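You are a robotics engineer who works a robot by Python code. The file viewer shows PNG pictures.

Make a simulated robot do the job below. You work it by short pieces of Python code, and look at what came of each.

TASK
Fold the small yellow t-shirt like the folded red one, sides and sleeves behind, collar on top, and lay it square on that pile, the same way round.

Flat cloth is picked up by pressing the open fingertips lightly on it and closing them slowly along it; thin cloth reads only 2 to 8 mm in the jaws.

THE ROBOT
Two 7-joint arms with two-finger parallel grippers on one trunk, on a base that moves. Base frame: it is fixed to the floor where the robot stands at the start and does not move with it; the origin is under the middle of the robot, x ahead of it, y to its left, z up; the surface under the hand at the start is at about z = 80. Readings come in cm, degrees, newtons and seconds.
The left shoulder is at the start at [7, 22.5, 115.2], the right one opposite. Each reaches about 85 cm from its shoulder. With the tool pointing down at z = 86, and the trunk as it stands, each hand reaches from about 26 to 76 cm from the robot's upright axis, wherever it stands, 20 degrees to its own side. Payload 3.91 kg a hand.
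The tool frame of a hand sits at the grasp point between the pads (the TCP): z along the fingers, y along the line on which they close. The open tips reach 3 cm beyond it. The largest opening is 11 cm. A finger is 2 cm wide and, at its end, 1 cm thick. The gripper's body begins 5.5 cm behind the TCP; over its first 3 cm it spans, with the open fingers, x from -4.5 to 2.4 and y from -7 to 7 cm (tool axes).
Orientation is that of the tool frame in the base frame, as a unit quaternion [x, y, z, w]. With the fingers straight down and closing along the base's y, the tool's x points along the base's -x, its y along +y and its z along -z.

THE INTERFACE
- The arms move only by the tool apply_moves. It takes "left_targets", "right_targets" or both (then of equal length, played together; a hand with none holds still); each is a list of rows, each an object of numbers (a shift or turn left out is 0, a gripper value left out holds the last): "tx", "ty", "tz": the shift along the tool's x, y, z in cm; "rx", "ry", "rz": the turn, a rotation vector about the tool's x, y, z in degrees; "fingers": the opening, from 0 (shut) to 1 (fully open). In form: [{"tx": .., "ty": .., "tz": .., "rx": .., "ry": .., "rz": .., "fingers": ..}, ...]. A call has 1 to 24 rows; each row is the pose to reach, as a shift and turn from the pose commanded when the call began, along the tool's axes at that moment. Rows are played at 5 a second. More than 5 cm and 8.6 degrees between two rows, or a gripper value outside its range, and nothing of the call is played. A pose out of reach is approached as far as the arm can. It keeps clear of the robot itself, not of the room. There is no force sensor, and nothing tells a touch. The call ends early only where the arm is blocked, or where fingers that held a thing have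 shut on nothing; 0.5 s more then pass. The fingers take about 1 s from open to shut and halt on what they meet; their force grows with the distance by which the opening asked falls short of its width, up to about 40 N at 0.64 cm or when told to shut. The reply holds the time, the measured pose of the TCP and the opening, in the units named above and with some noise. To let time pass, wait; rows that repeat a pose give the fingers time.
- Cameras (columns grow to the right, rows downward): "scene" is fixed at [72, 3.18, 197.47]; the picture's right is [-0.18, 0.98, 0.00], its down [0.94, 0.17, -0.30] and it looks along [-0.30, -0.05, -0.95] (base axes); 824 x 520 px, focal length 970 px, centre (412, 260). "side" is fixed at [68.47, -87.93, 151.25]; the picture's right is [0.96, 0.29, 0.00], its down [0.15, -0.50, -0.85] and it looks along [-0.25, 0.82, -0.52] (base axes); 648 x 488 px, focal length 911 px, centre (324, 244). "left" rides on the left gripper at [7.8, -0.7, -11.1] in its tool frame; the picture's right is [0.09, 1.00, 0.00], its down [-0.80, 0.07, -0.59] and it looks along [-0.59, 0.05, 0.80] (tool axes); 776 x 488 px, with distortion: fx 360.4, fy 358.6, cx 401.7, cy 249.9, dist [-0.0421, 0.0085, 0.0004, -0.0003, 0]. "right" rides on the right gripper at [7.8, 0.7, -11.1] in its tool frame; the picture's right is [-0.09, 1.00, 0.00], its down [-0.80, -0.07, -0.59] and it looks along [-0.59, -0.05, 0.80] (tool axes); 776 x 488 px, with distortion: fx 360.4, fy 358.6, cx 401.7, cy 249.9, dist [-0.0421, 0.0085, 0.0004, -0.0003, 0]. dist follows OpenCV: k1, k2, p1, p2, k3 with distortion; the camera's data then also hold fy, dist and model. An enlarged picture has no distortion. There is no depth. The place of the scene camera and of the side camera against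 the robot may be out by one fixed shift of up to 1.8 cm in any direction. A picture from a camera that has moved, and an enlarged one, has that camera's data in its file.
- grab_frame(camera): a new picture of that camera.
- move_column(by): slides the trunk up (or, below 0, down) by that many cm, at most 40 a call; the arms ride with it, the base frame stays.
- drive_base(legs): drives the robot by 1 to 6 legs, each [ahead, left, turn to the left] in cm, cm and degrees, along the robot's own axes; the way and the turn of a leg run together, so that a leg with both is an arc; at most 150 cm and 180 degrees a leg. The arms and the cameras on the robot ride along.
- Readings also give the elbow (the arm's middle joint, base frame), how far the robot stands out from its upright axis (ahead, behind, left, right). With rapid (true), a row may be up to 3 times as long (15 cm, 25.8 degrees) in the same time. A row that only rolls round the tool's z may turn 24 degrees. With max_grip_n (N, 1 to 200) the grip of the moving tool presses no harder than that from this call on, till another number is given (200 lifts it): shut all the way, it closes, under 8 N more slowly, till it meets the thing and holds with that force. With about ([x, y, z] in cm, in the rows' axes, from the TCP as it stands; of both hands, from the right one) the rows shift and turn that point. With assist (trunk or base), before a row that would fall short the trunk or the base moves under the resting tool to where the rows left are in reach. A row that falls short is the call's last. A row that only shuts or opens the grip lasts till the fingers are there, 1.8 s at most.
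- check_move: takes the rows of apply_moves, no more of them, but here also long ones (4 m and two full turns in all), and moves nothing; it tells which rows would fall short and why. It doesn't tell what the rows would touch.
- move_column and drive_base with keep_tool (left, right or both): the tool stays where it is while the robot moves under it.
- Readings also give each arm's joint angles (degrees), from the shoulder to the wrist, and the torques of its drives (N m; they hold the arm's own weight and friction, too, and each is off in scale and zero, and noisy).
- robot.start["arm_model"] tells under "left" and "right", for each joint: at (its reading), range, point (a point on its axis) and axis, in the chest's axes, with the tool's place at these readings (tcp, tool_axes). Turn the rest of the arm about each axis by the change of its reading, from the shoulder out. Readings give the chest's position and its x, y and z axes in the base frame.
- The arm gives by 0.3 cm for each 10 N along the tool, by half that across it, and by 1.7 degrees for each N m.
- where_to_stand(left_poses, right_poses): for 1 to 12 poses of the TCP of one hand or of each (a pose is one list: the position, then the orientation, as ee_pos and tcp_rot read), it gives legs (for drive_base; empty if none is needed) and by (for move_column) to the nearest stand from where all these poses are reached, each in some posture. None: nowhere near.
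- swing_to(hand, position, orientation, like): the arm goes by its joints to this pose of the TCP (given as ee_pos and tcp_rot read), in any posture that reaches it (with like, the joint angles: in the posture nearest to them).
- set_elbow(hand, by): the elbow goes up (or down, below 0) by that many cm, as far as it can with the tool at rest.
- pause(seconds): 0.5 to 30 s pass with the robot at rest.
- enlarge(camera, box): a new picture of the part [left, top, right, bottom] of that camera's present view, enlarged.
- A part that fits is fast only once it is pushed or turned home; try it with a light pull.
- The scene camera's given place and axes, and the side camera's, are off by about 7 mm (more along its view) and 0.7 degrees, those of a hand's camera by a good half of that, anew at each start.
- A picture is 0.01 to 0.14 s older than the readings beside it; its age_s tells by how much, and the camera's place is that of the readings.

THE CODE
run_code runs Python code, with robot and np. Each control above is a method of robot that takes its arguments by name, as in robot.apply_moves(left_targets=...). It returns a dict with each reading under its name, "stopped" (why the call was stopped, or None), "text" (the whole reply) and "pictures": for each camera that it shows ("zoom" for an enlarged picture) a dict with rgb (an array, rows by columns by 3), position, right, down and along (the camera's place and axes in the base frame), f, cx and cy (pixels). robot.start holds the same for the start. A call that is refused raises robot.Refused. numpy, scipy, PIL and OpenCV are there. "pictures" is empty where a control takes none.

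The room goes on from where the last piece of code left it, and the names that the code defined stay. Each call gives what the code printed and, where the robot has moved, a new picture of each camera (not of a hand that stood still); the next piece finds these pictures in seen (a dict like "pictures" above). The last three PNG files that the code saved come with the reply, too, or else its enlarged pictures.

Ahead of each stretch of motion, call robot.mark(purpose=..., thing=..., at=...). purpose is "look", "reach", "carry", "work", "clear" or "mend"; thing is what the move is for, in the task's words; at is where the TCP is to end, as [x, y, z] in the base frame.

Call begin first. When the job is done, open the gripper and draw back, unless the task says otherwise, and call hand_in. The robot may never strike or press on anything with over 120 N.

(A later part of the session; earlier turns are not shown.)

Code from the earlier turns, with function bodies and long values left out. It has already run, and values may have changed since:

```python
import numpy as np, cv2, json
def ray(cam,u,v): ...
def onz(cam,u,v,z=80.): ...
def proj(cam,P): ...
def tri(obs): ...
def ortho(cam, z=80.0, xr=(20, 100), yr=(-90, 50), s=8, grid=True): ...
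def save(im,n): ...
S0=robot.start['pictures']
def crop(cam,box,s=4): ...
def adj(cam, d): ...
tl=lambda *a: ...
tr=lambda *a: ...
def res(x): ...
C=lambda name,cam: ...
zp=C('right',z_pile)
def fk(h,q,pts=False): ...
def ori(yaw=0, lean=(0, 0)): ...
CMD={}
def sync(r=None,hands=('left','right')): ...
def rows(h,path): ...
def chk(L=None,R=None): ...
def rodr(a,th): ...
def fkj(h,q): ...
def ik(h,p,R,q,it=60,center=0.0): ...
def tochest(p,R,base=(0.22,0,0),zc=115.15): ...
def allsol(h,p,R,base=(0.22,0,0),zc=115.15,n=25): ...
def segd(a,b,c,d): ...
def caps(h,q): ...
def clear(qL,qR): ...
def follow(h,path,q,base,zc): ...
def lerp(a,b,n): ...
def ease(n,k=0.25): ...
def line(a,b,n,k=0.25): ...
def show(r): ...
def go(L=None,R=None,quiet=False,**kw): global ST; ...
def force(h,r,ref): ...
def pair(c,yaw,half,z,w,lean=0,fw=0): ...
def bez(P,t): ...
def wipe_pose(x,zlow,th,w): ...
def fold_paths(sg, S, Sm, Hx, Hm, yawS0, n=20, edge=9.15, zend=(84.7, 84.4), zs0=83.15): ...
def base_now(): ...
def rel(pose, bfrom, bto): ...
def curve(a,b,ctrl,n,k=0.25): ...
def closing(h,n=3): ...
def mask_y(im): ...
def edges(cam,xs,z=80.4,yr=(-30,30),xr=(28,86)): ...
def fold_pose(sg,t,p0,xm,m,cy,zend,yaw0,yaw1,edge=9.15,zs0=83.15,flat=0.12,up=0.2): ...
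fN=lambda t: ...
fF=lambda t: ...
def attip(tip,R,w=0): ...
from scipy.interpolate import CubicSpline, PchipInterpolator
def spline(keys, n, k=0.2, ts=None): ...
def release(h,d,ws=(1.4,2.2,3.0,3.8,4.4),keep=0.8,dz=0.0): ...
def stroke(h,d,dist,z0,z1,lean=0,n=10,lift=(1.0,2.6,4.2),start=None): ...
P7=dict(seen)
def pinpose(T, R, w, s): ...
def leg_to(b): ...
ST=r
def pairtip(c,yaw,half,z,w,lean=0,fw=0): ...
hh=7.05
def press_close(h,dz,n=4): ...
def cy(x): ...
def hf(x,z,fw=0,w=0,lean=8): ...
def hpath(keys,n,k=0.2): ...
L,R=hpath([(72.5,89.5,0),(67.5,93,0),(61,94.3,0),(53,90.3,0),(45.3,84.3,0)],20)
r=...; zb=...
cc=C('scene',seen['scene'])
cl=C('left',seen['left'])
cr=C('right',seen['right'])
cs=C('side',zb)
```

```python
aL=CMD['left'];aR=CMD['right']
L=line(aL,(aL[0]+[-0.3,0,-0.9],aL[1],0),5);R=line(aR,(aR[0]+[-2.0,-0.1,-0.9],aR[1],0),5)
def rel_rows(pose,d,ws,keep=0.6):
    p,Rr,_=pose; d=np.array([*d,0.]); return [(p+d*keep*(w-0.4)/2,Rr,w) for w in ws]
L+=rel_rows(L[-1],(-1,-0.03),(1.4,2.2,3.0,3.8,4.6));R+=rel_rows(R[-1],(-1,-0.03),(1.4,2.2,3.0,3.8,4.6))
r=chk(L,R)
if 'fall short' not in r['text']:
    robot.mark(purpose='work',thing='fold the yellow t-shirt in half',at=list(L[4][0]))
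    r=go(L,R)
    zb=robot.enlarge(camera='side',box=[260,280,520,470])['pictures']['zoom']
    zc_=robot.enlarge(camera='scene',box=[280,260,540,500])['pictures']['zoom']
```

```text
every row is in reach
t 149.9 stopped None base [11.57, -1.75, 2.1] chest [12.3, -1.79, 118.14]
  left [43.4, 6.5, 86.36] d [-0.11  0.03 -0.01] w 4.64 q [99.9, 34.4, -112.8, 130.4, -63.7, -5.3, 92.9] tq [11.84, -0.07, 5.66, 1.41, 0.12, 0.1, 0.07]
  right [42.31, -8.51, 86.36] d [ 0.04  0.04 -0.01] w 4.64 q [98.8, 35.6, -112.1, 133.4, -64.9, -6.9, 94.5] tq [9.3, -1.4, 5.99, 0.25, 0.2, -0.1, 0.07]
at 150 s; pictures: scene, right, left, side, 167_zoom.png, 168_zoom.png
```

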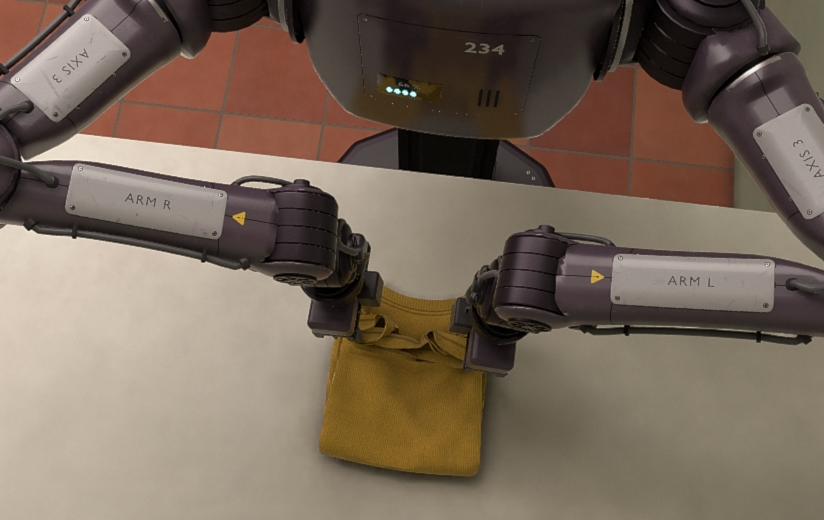

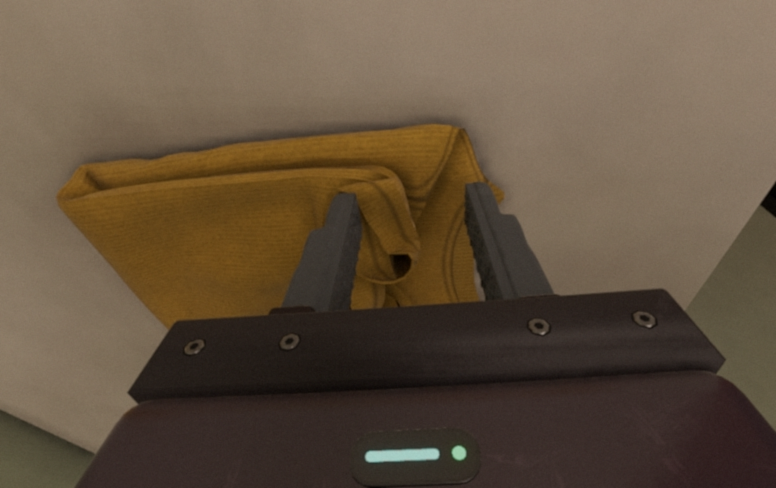

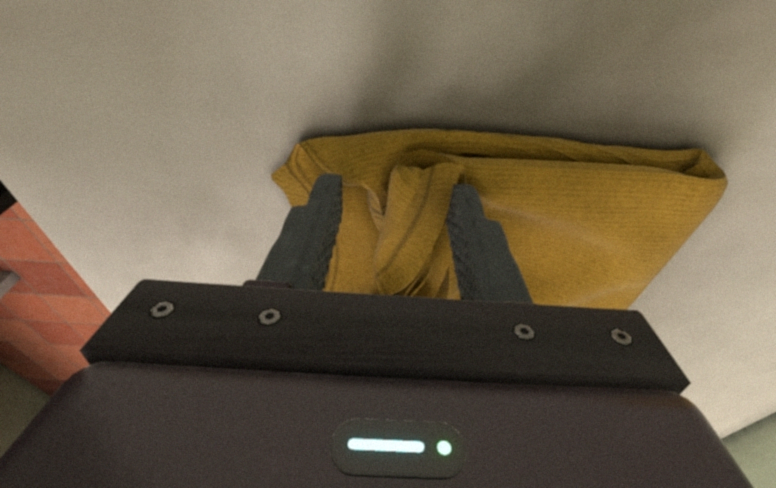

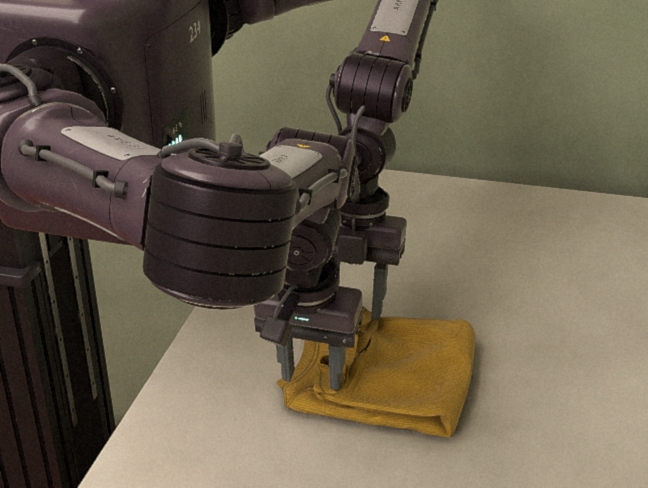

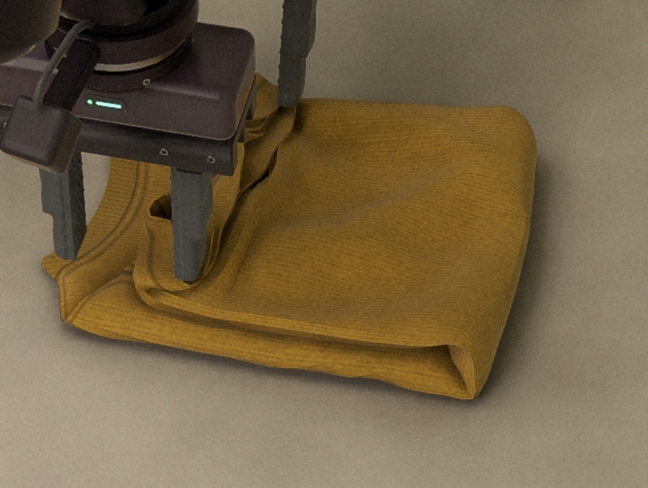

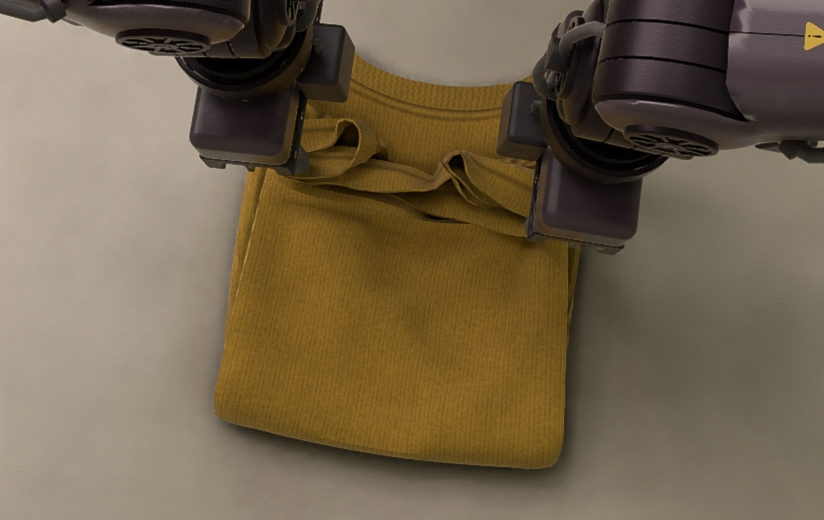

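```python
L=stroke('left',(-1,-0.2),7.0,82.9,82.0,lean=20,n=11,lift=(1.0,2.6,4.5,6));R=stroke('right',(-1,0.17),6.2,82.9,82.0,lean=20,n=11,lift=(1.0,2.6,4.5,6))
r=chk(L,R)
if 'fall short' not in r['text']:
    robot.mark(purpose='work',thing='smooth the hem of the folded yellow t-shirt',at=list(L[-1][0]))
    r=go(L,R)
    zb=robot.enlarge(camera='side',box=[260,280,520,470])['pictures']['zoom']
    zc_=robot.enlarge(camera='scene',box=[280,260,540,500])['pictures']['zoom']
```

```text
every row is in reach
t 153.4 stopped None base [11.57, -1.75, 2.1] chest [12.26, -1.79, 118.23]
  left [36.93, 5.24, 92.02] d [-0.13  0.05  0.02] w 4.64 q [101.0, 38.3, -104.2, 133.9, -65.5, 19.3, 98.4] tq [11.04, -0.23, 5.36, 0.54, 0.24, 0.44, 0.04]
  right [36.54, -7.49, 92.0] d [-0.    0.09 -0.  ] w 4.64 q [99.3, 40.1, -102.6, 136.0, -66.3, 17.9, 98.7] tq [9.24, -0.92, 5.85, -0.66, 0.34, 0.36, -0.03]
at 153 s; pictures: scene, right, left, side, 172_zoom.png, 173_zoom.png
```

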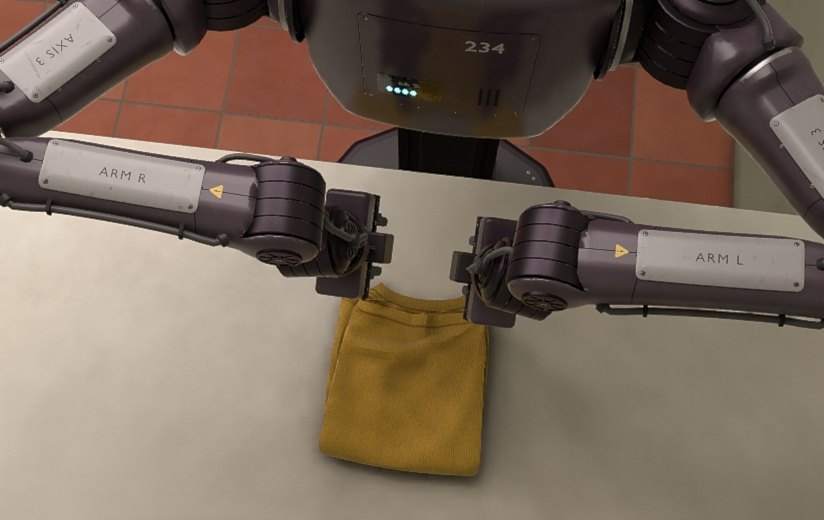

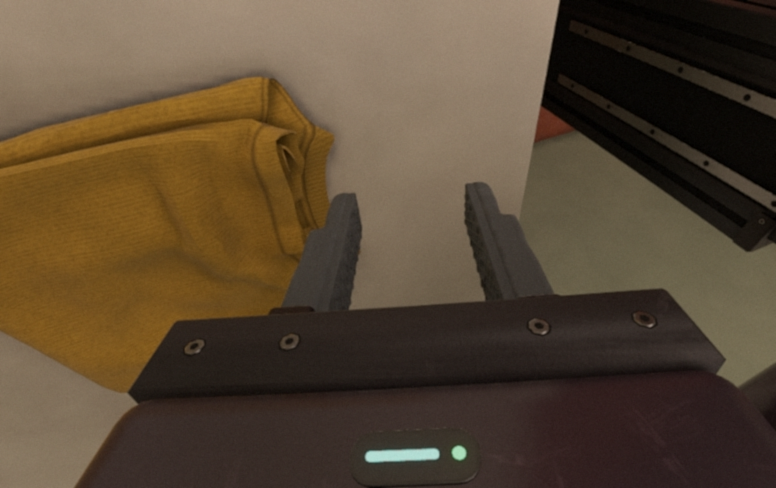

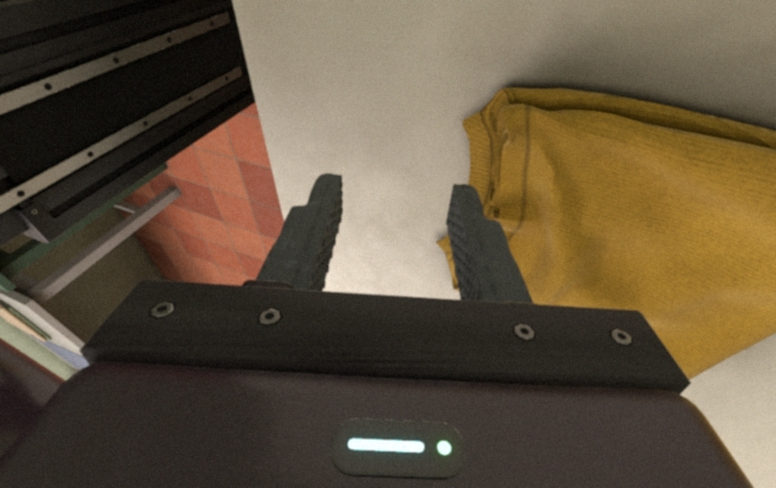

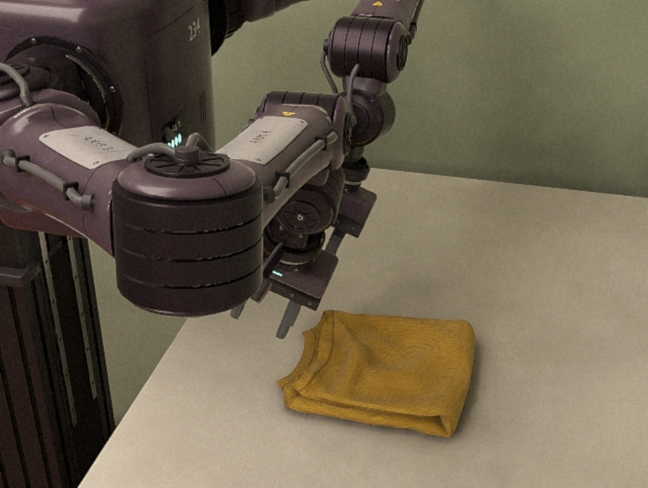

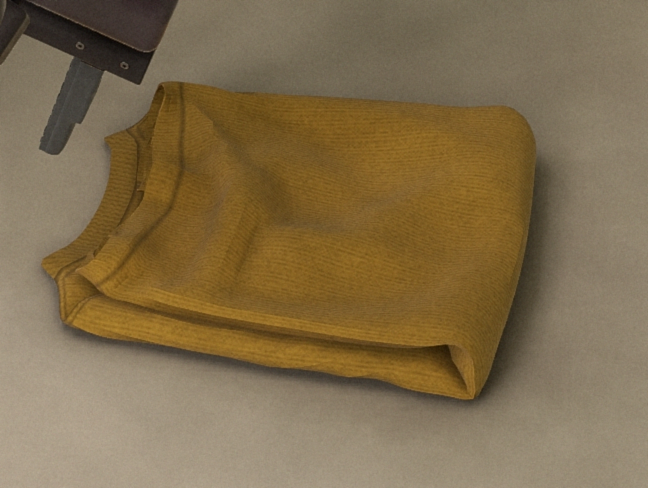

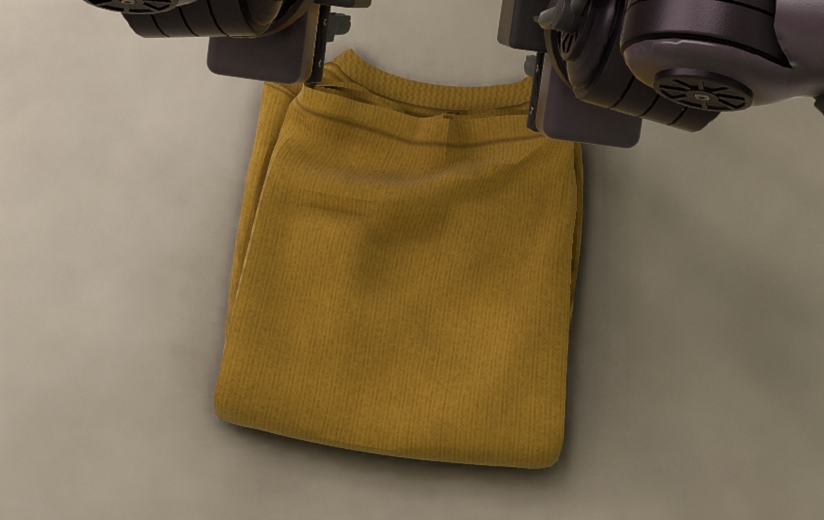

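```python
P17=dict(seen)
cc=C('scene',zc_);cs=C('side',zb)
print('corners',tri([(cc,215,410),(cs,478,385)]),tri([(cc,556,465),(cs,531,122)]))
save(ortho(cc,82,xr=(32,64),yr=(-14,12),s=20),'a.png')
c7=C('left',P7['left'])
for z in (70,75,80,85,90):
    print('cork edge',z,onz(zp,0,385,z)[:2],onz(zp,135,487,z)[:2],'|',onz(c7,730,419.6,z)[:2],onz(c7,776,389,z)[:2])
print('table right edge',onz(zp,0,287,80),onz(zp,213,487,80),onz(c7,714,419.6,80),onz(c7,776,378,80))
save(np.hstack([crop(S0['right'],(0,260,160,420),4),crop(P7['left'],(616,328,776,488),4)]),'b.png')
c=C('scene',S0['scene']);print('floor seen',[onz(c,u,v,0)[:2] for u,v in[(0,0),(0,120),(330,0),(330,150)]])
```

```text
corners (array([59.09, -9.71, 81.07]), [0.052323630143571526, 0.052323630143589143]) (array([58.64,  8.93, 82.42]), [0.18829170082305638, 0.1882917008230453])
cork edge 70 [  85.14 -117.81] [  99.84 -115.6 ] | [  34.36 -153.56] [  49.94 -152.8 ]
cork edge 75 [  80.8 -109. ] [  94.13 -106.99] | [  38.13 -127.8 ] [  51.08 -127.17]
cork edge 80 [  76.45 -100.18] [ 88.41 -98.38] | [  41.91 -102.04] [  52.23 -101.54]
cork edge 85 [ 72.11 -91.37] [ 82.69 -89.78] | [ 45.68 -76.29] [ 53.38 -75.91]
cork edge 90 [ 67.77 -82.55] [ 76.97 -81.17] | [ 49.46 -50.53] [ 54.52 -50.28]
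table right edge [ 67.82 -92.9   80.  ] [ 88.97 -92.    80.  ] [ 40.76 -95.15  80.  ] [ 53.99 -94.8   80.  ]
floor seen [array([ -37.33, -112.81]), array([  -7.76, -103.51]), array([-50.88, -37.25]), array([-13.56, -29.63])]
at 153 s; pictures: a.png, b.png
```

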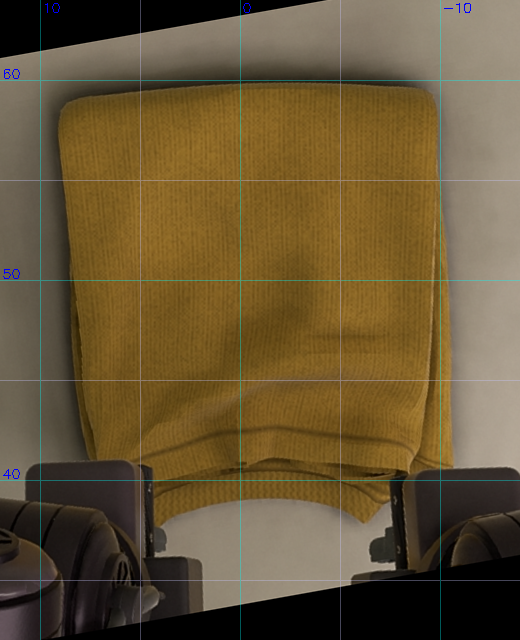

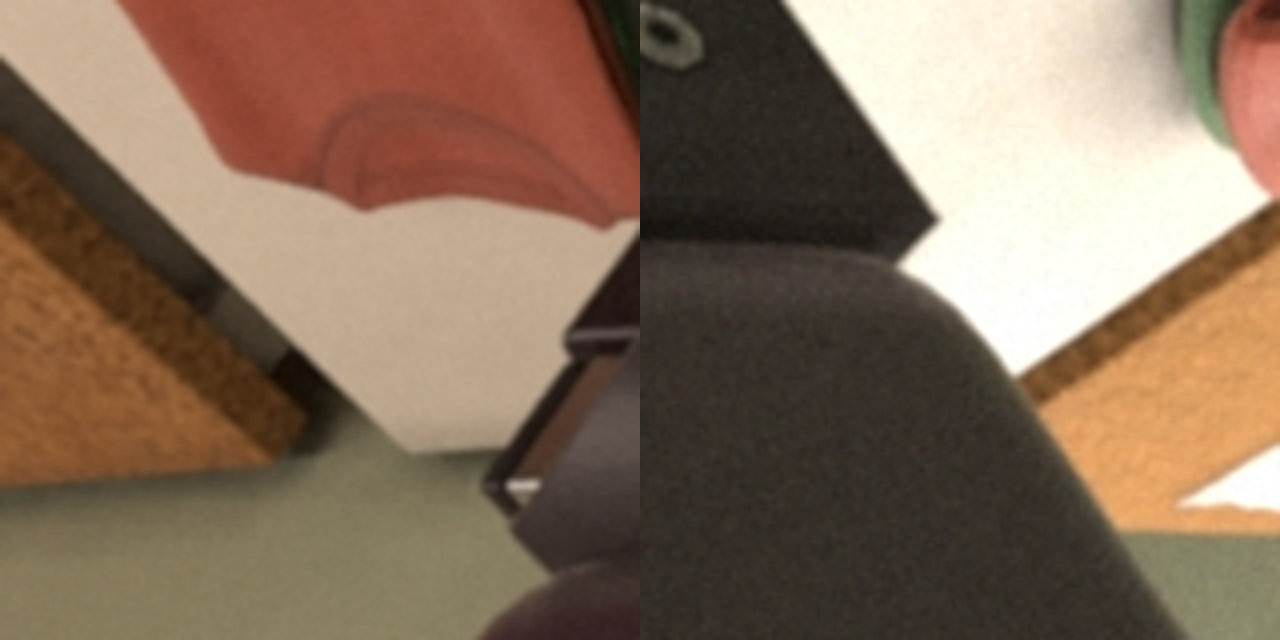

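```python
fh=7.4
def foldgrip(xe,z,w,fw,lean=8,yaw=1.8,yc=-0.45):
    # (xe,z): tip edge of the far pad
    t=np.radians(fw); u=np.array([np.cos(t),np.sin(t)]); c=np.array([xe,z])-u*w/2
    return pairtip((c[0],yc),yaw,fh,c[1],w,lean,fw)
for fw in (-25,-32,-40):
    t=np.radians(fw); zv=np.array([np.sin(t),-np.cos(t)])
    a0,b0=foldgrip(*(np.array([59.3,80.7])-5*zv),3.2,fw); a1,b1=foldgrip(59.3,80.7,3.2,fw)
    a2,b2=pairtip((50,-0.7),1.8,fh,103,0,8,0)
    print(fw,a1[0],b1[0]); chk([a0,a1,a2],[b0,b1,b2])
```

```text
-25 [58.87  7.39 84.07] [59.36 -8.21 84.07]
every row is in reach
-32 [59.28  7.39 84.06] [59.77 -8.19 84.06]
every row is in reach
-40 [59.75  7.39 84.  ] [60.24 -8.17 84.  ]
left hand would fall short: row 1, 2 (row 1: joint 3 at its end (1 is at the shoulder); short by 2.5 cm and 2.0 degrees; another posture of the arm reaches the last pose; with assist the robot looks for a place from which the rows are in reach)
right hand would fall short: row 1, 2 (row 1: joint 3 at its end (1 is at the shoulder); short by 2.4 cm and 2.0 degrees; another posture of the arm reaches the last pose; with assist the robot looks for a place from which the rows are in reach)
at 153 s; pictures: scene, side
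```

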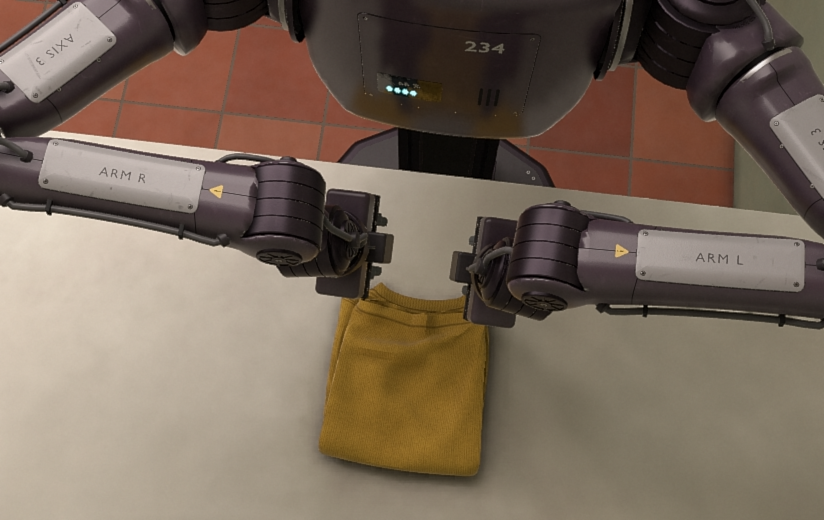

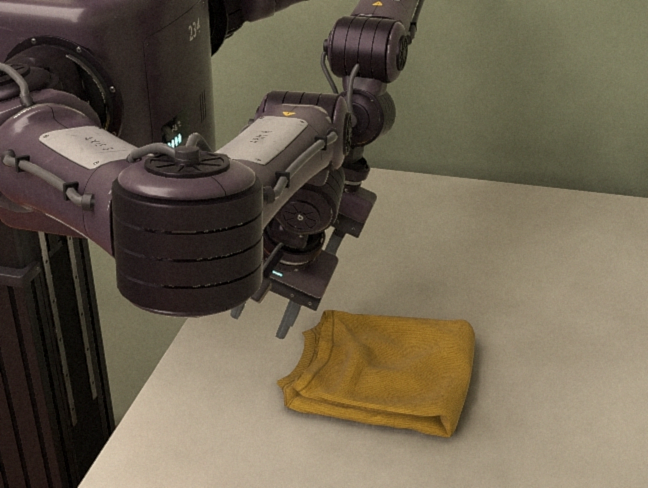

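```python
FW=-30; t=np.radians(FW); zv=np.array([np.sin(t),-np.cos(t)])
a0,b0=foldgrip(*(np.array([59.3,80.7])-3.6*zv),3.2,FW)
L=curve(CMD['left'],a0,[(50,7,93),(63.5,7.4,90.5)],16,0.22);R=curve(CMD['right'],b0,[(50,-8.3,93),(64,-8.2,90.5)],16,0.22)
r=chk(L,R)
if 'fall short' not in r['text']:
    robot.mark(purpose='reach',thing='fold edge of the folded yellow t-shirt',at=list(a0[0]))
    r=go(L,R)
    robot.enlarge(camera='right',box=[300,100,560,320]);robot.enlarge(camera='left',box=[250,100,510,320]);robot.enlarge(camera='side',box=[380,300,560,460])
```

```text
every row is in reach
t 157.0 stopped None base [11.57, -1.75, 2.1] chest [12.49, -1.78, 118.11]
  left [60.9, 7.41, 87.19] d [-0.06  0.02  0.  ] w 3.23 q [100.9, 5.7, -130.1, 62.3, -72.1, 56.0, 51.3] tq [19.22, 1.23, 4.2, -2.58, -0.5, 0.57, 0.1]
  right [61.47, -8.09, 87.13] d [ 0.02  0.11 -0.06] w 3.31 q [100.4, 6.3, -129.3, 62.1, -73.4, 55.2, 49.8] tq [16.7, 0.17, 5.15, -3.27, -0.44, 0.44, 0.09]
at 157 s; pictures: scene, right, left, side, 181_zoom.png, 182_zoom.png, 183_zoom.png
```

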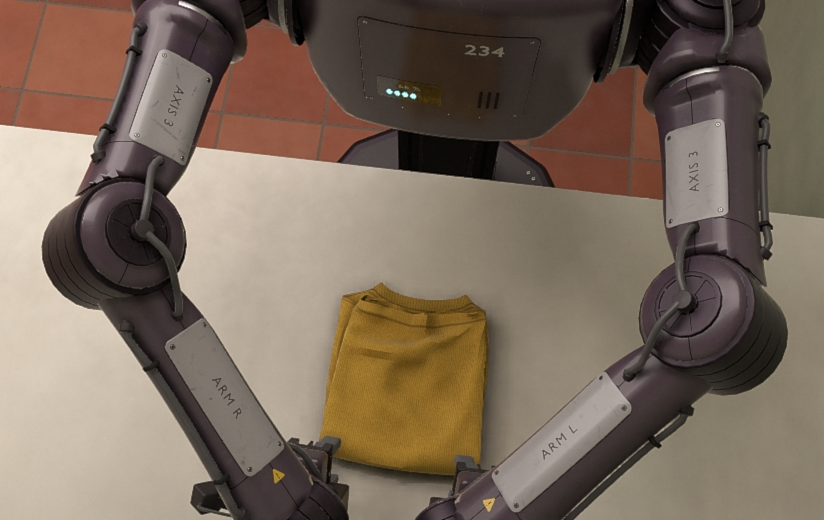

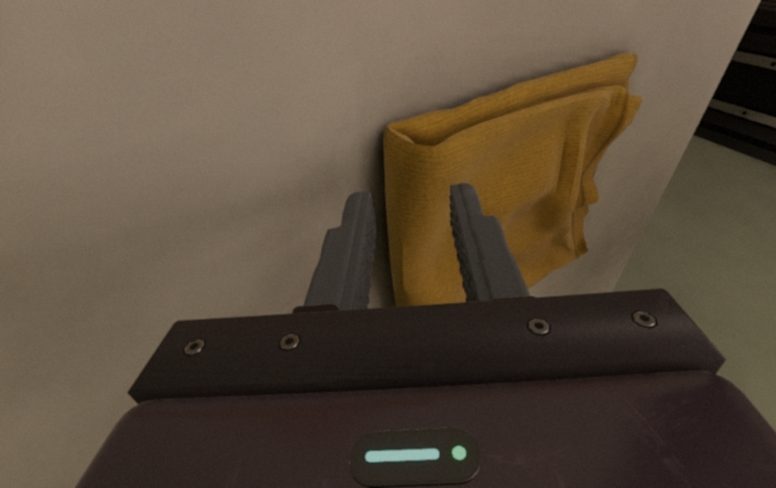

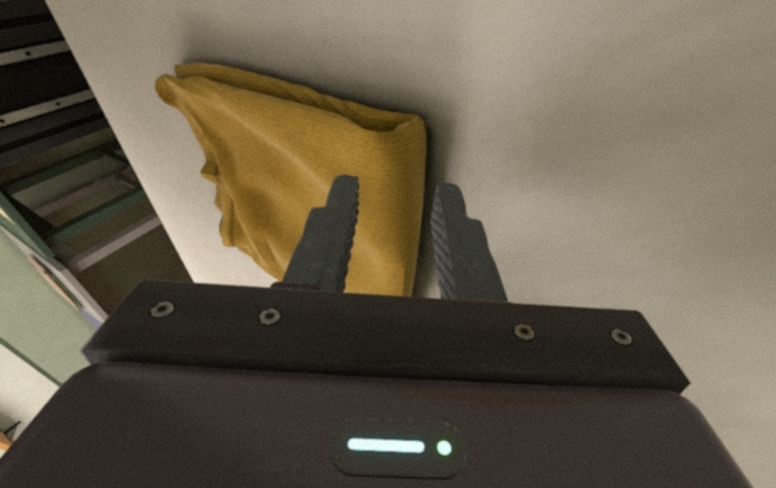

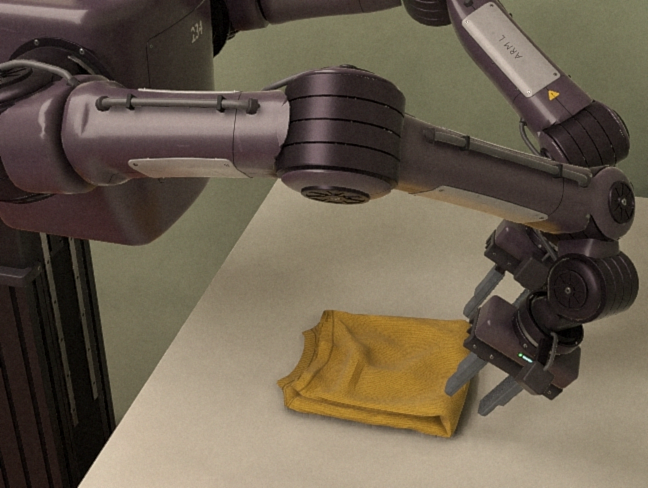

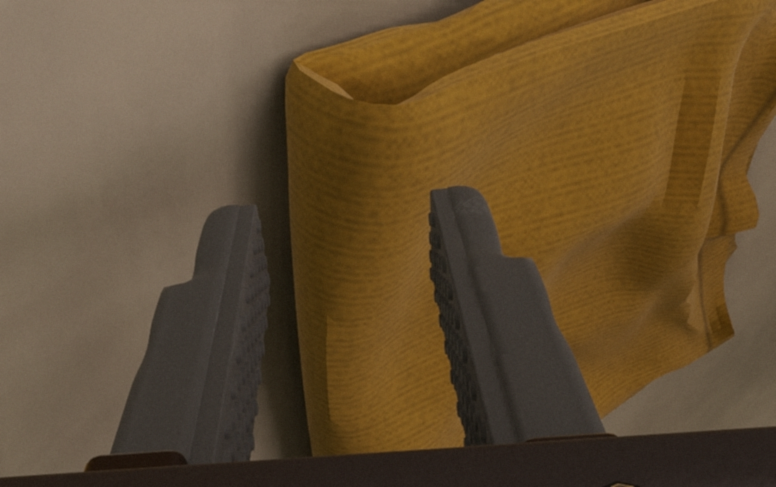

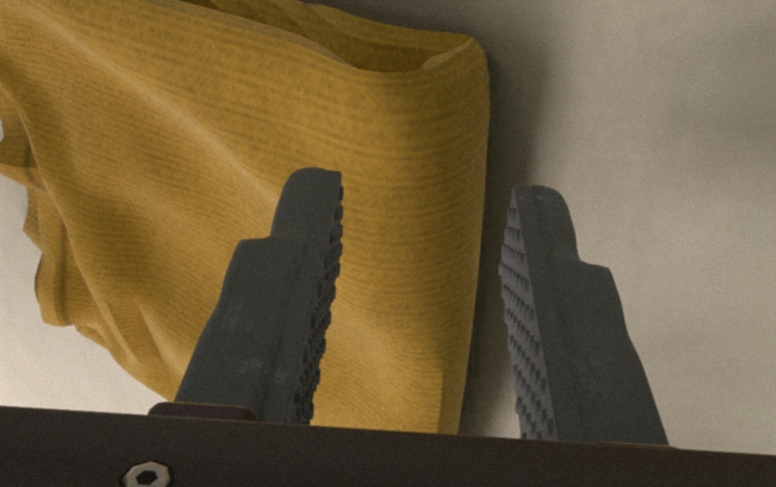

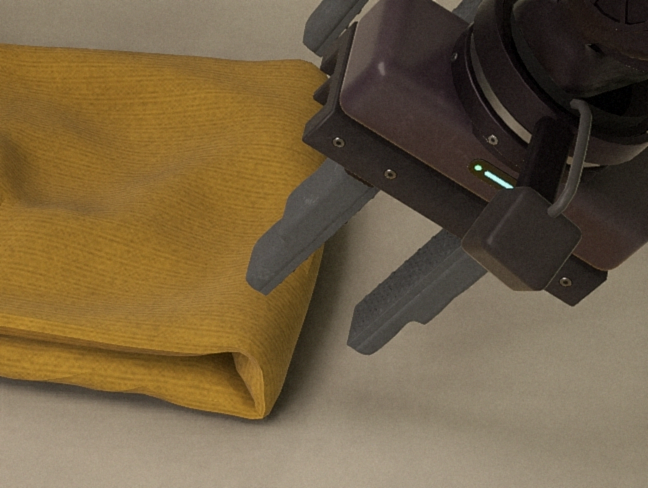

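```python
ks=[(60.95,83.4),(60.5,82.55),(60.05,81.7),(59.7,81.05),(59.4,80.68),(59.0,80.6),(58.8,80.6)]
PP=[foldgrip(x,z,3.2,FW) for x,z in ks]
L=[a for a,b in PP];R=[b for a,b in PP]
r=chk(L,R)
if 'fall short' not in r['text']:
    robot.mark(purpose='reach',thing='fold edge of the folded yellow t-shirt',at=list(L[-1][0]))
    ref=ST; r=go(L,R); print(force('left',r,ref),force('right',r,ref))
    robot.enlarge(camera='right',box=[300,100,560,320]);robot.enlarge(camera='left',box=[250,100,510,320]);robot.enlarge(camera='side',box=[380,330,530,460])
```

```text
every row is in reach
t 158.9 stopped None base [11.58, -1.75, 2.1] chest [12.52, -1.78, 118.12]
  left [58.67, 7.42, 84.02] d [0.01 0.03 0.05] w 3.23 q [97.3, 9.7, -126.6, 67.8, -69.6, 48.9, 55.1] tq [16.48, 0.38, 3.96, -0.93, -0.81, 0.62, 0.08]
  right [59.51, -8.06, 84.05] d [0.36 0.14 0.08] w 3.34 q [96.8, 9.7, -126.0, 66.7, -70.9, 48.4, 53.6] tq [13.59, -0.73, 4.54, -0.66, -0.65, 0.81, 0.05]
[3.76 0.99 3.45] [ 5.89 -0.5   2.98]
at 159 s; pictures: scene, right, left, side, 187_zoom.png, 188_zoom.png, 189_zoom.png
```

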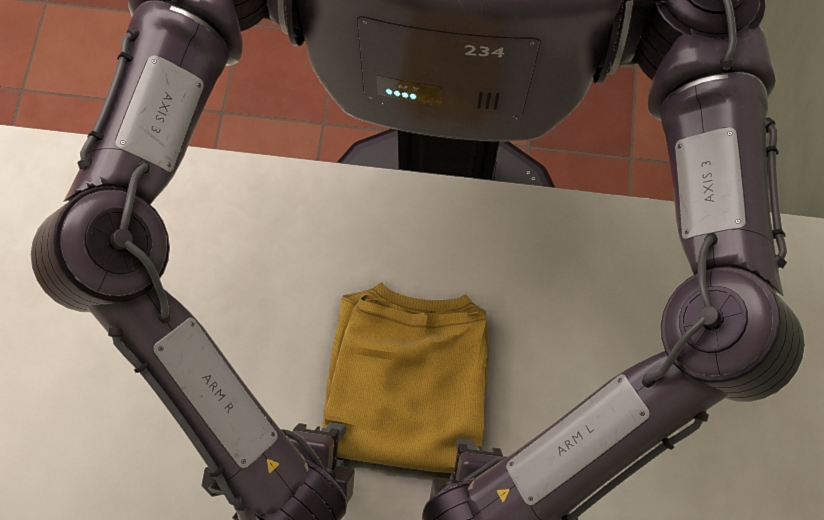

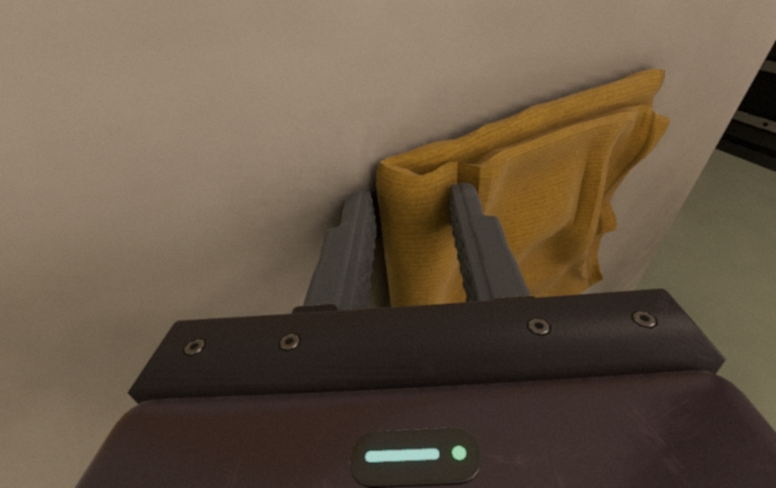

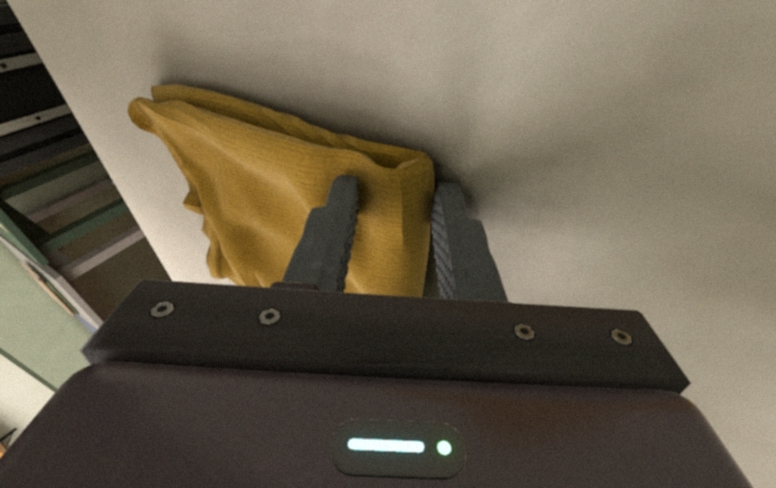

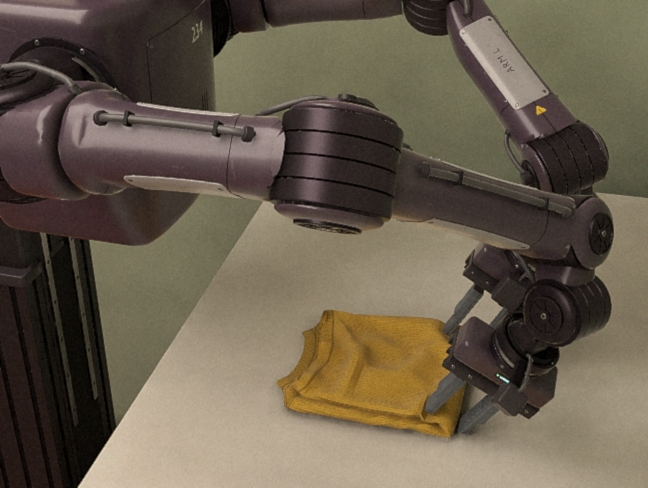

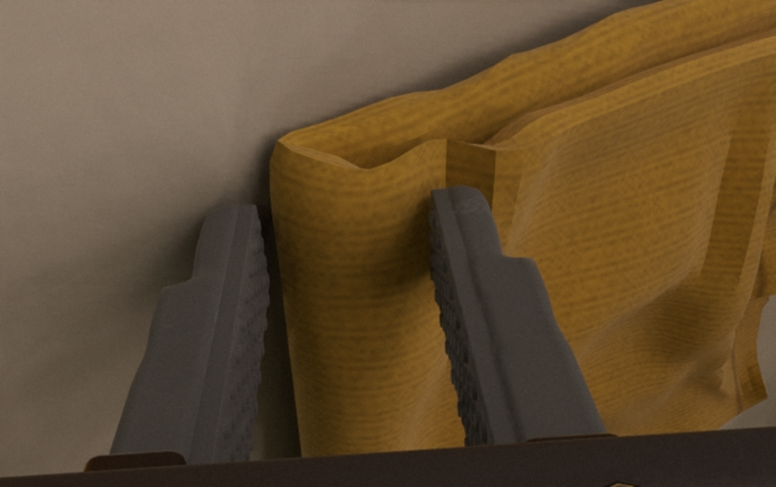

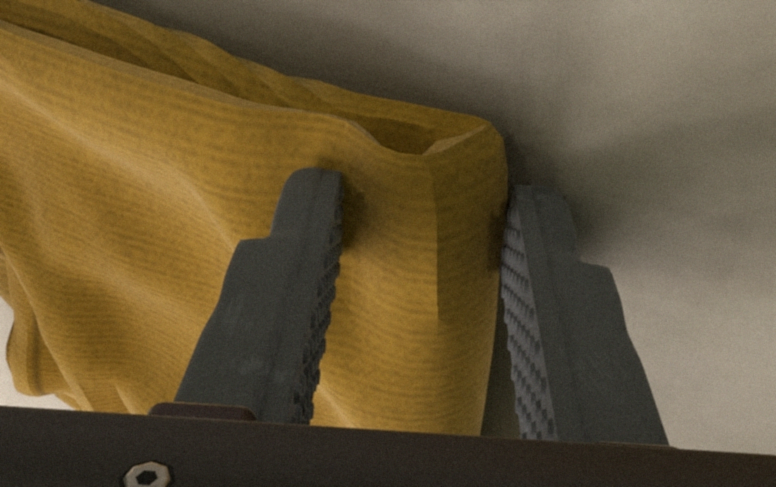

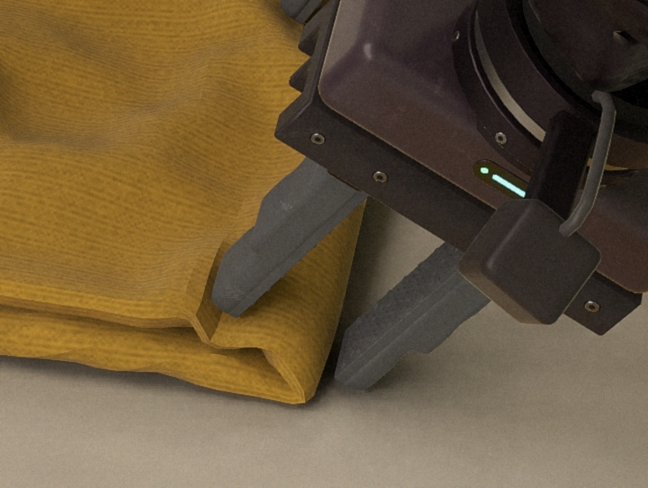

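```python
PP=[foldgrip(x,z,w,FW) for x,z,w in [(58.75,80.68,3.2),(58.55,80.68,2.8),(58.35,80.7,2.4),(58.15,80.74,2.0),(57.95,80.82,1.65),(57.8,80.92,1.3)]]
L=[a for a,b in PP];R=[b for a,b in PP]
L+=[(L[-1][0],L[-1][1],0)];R+=[(R[-1][0],R[-1][1],0)]
robot.mark(purpose='work',thing='grip the fold edge of the yellow t-shirt',at=list(L[-1][0]))
r=go(L,R); print(force('left',r,ref),force('right',r,ref))
robot.enlarge(camera='right',box=[300,100,560,320]);robot.enlarge(camera='left',box=[250,100,510,320]);robot.enlarge(camera='side',box=[380,330,530,460])
```

```text
t 166.6 stopped None base [11.57, -1.75, 2.1] chest [12.42, -1.78, 118.12]
  left [58.41, 7.42, 83.87] d [-0.08  0.03  0.05] w 0.76 q [96.9, 9.7, -126.6, 67.6, -69.7, 49.1, 54.9] tq [18.15, 0.97, 4.46, -1.63, -0.46, 0.34, 0.09]
  right [59.02, -8.09, 83.88] d [0.04 0.11 0.06] w 0.72 q [96.5, 9.8, -126.0, 67.0, -71.1, 48.6, 53.6] tq [15.26, -0.42, 5.19, -2.77, -0.26, 0.02, 0.03]
[1.54 0.8  1.29] [ 0.31 -1.5   3.29]
at 167 s; pictures: scene, right, left, side, 192_zoom.png, 193_zoom.png, 194_zoom.png
```

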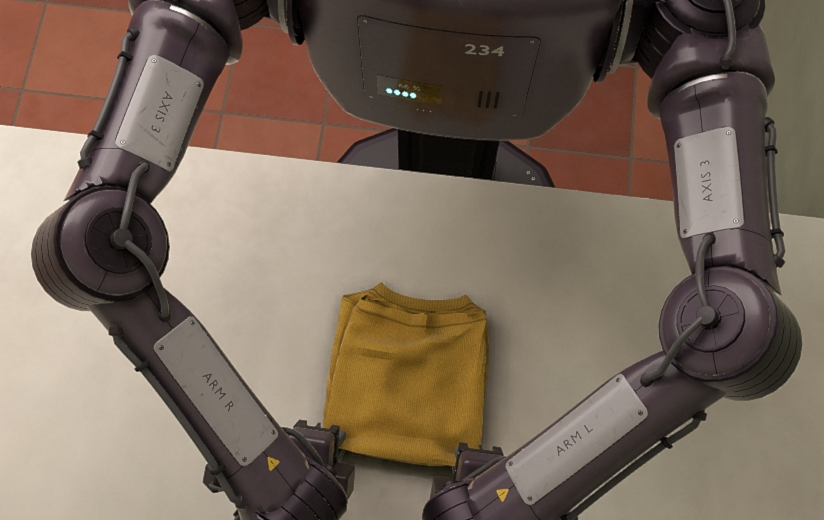

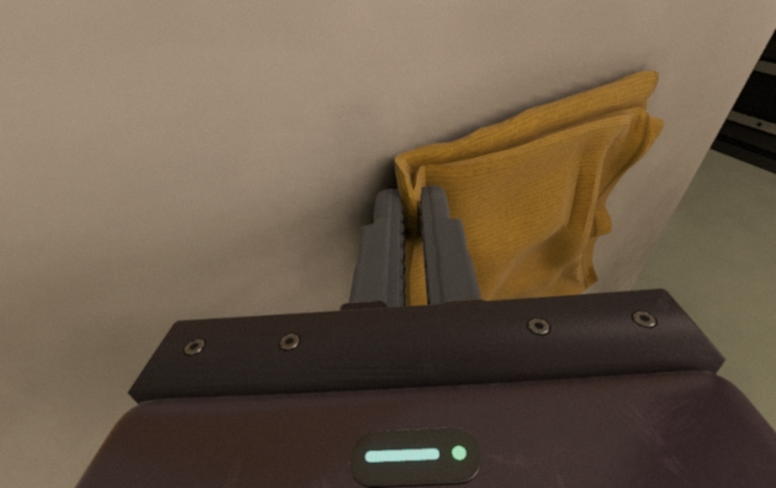

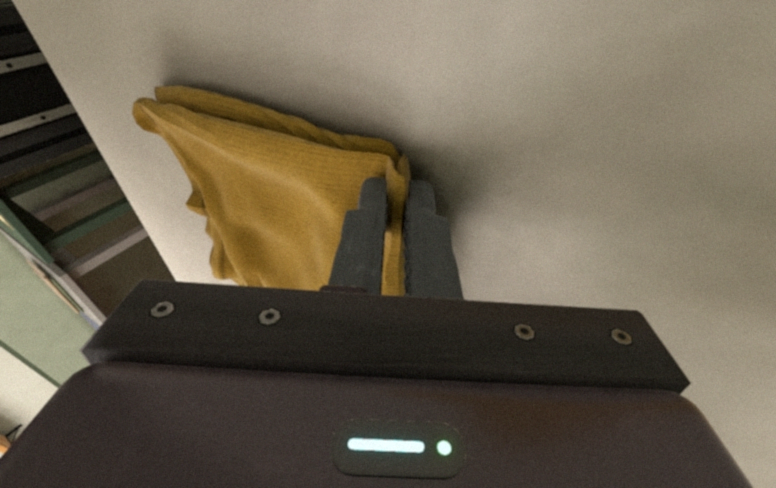

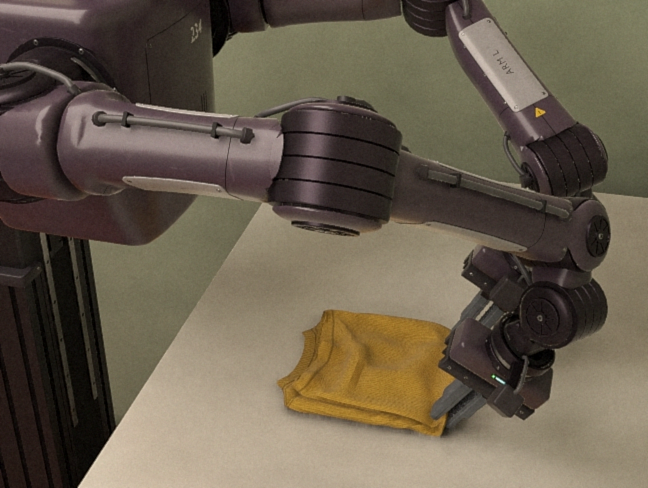

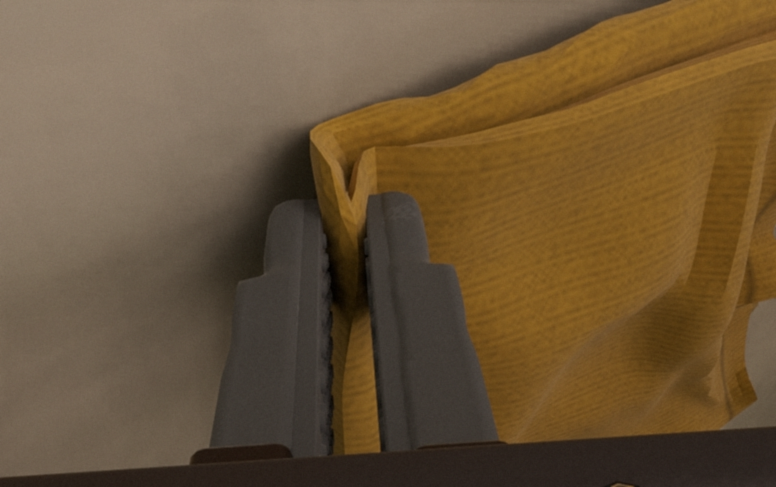

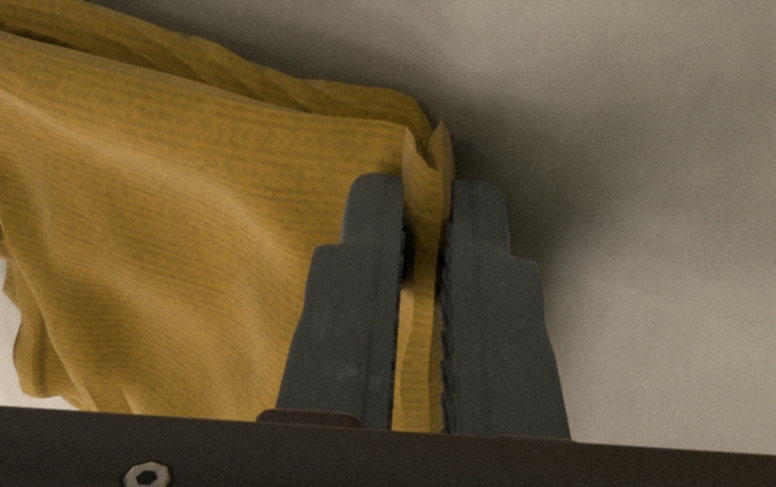

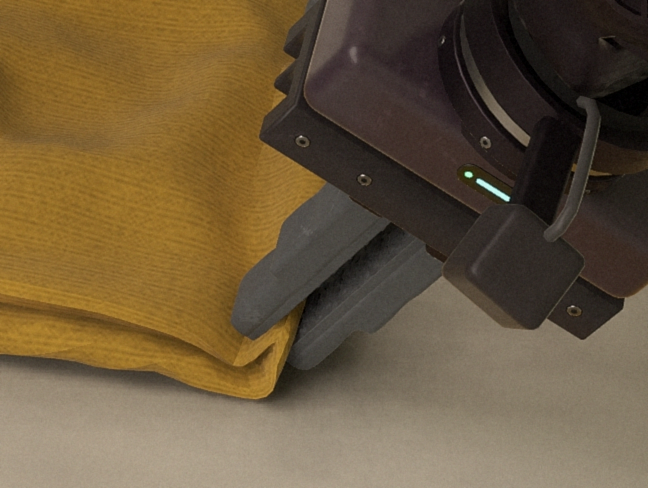

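```python
tipL=CMD['left'][0]+3*CMD['left'][1][:,2];tipR=CMD['right'][0]+3*CMD['right'][1][:,2]; m=(tipL+tipR)/2; print(m,np.linalg.norm(tipL-tipR)/2)
K=np.array([(m[0],m[2],-30),(m[0]-0.3,87,-28),(m[0]-2,95,-18),(54.5,102,-6),(55,108,0)]); d=np.r_[0,np.cumsum(np.linalg.norm(np.diff(K[:,:2],axis=0),axis=1))]
f=PchipInterpolator(d/d[-1],K,axis=0)
PP=[pairtip((v[0],m[1]+(v[0]-m[0])*0.031),1.8,fh,v[1],0,8,v[2]) for v in f(np.clip(ease(20,0.25),0,1))]
L=[a for a,b in PP];R=[b for a,b in PP]
r=chk(L,R)
if 'fall short' not in r['text']:
    robot.mark(purpose='carry',thing='folded yellow t-shirt',at=list(L[-1][0]))
    r=go(L,R)
    zb=robot.enlarge(camera='side',box=[300,110,560,400])['pictures']['zoom']
```

```text
[57.24 -0.45 81.25] 7.3999999999999995
every row is in reach
t 171.1 stopped None base [11.57, -1.75, 2.1] chest [12.32, -1.78, 118.15]
  left [54.64, 7.28, 111.0] d [-0.11 -0.01  0.03] w 0.72 q [139.2, 29.6, -113.5, 108.7, -69.9, 42.2, 80.2] tq [12.84, 0.1, 5.22, -4.45, -0.08, 0.1, 0.02]
  right [55.21, -8.25, 110.95] d [-0.04  0.08 -0.02] w 0.68 q [138.3, 30.6, -112.6, 108.7, -70.9, 41.7, 79.7] tq [11.34, -0.82, 6.15, -5.41, -0.02, -0.07, 0.04]
at 171 s; pictures: scene, right, left, side, 198_zoom.png
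```

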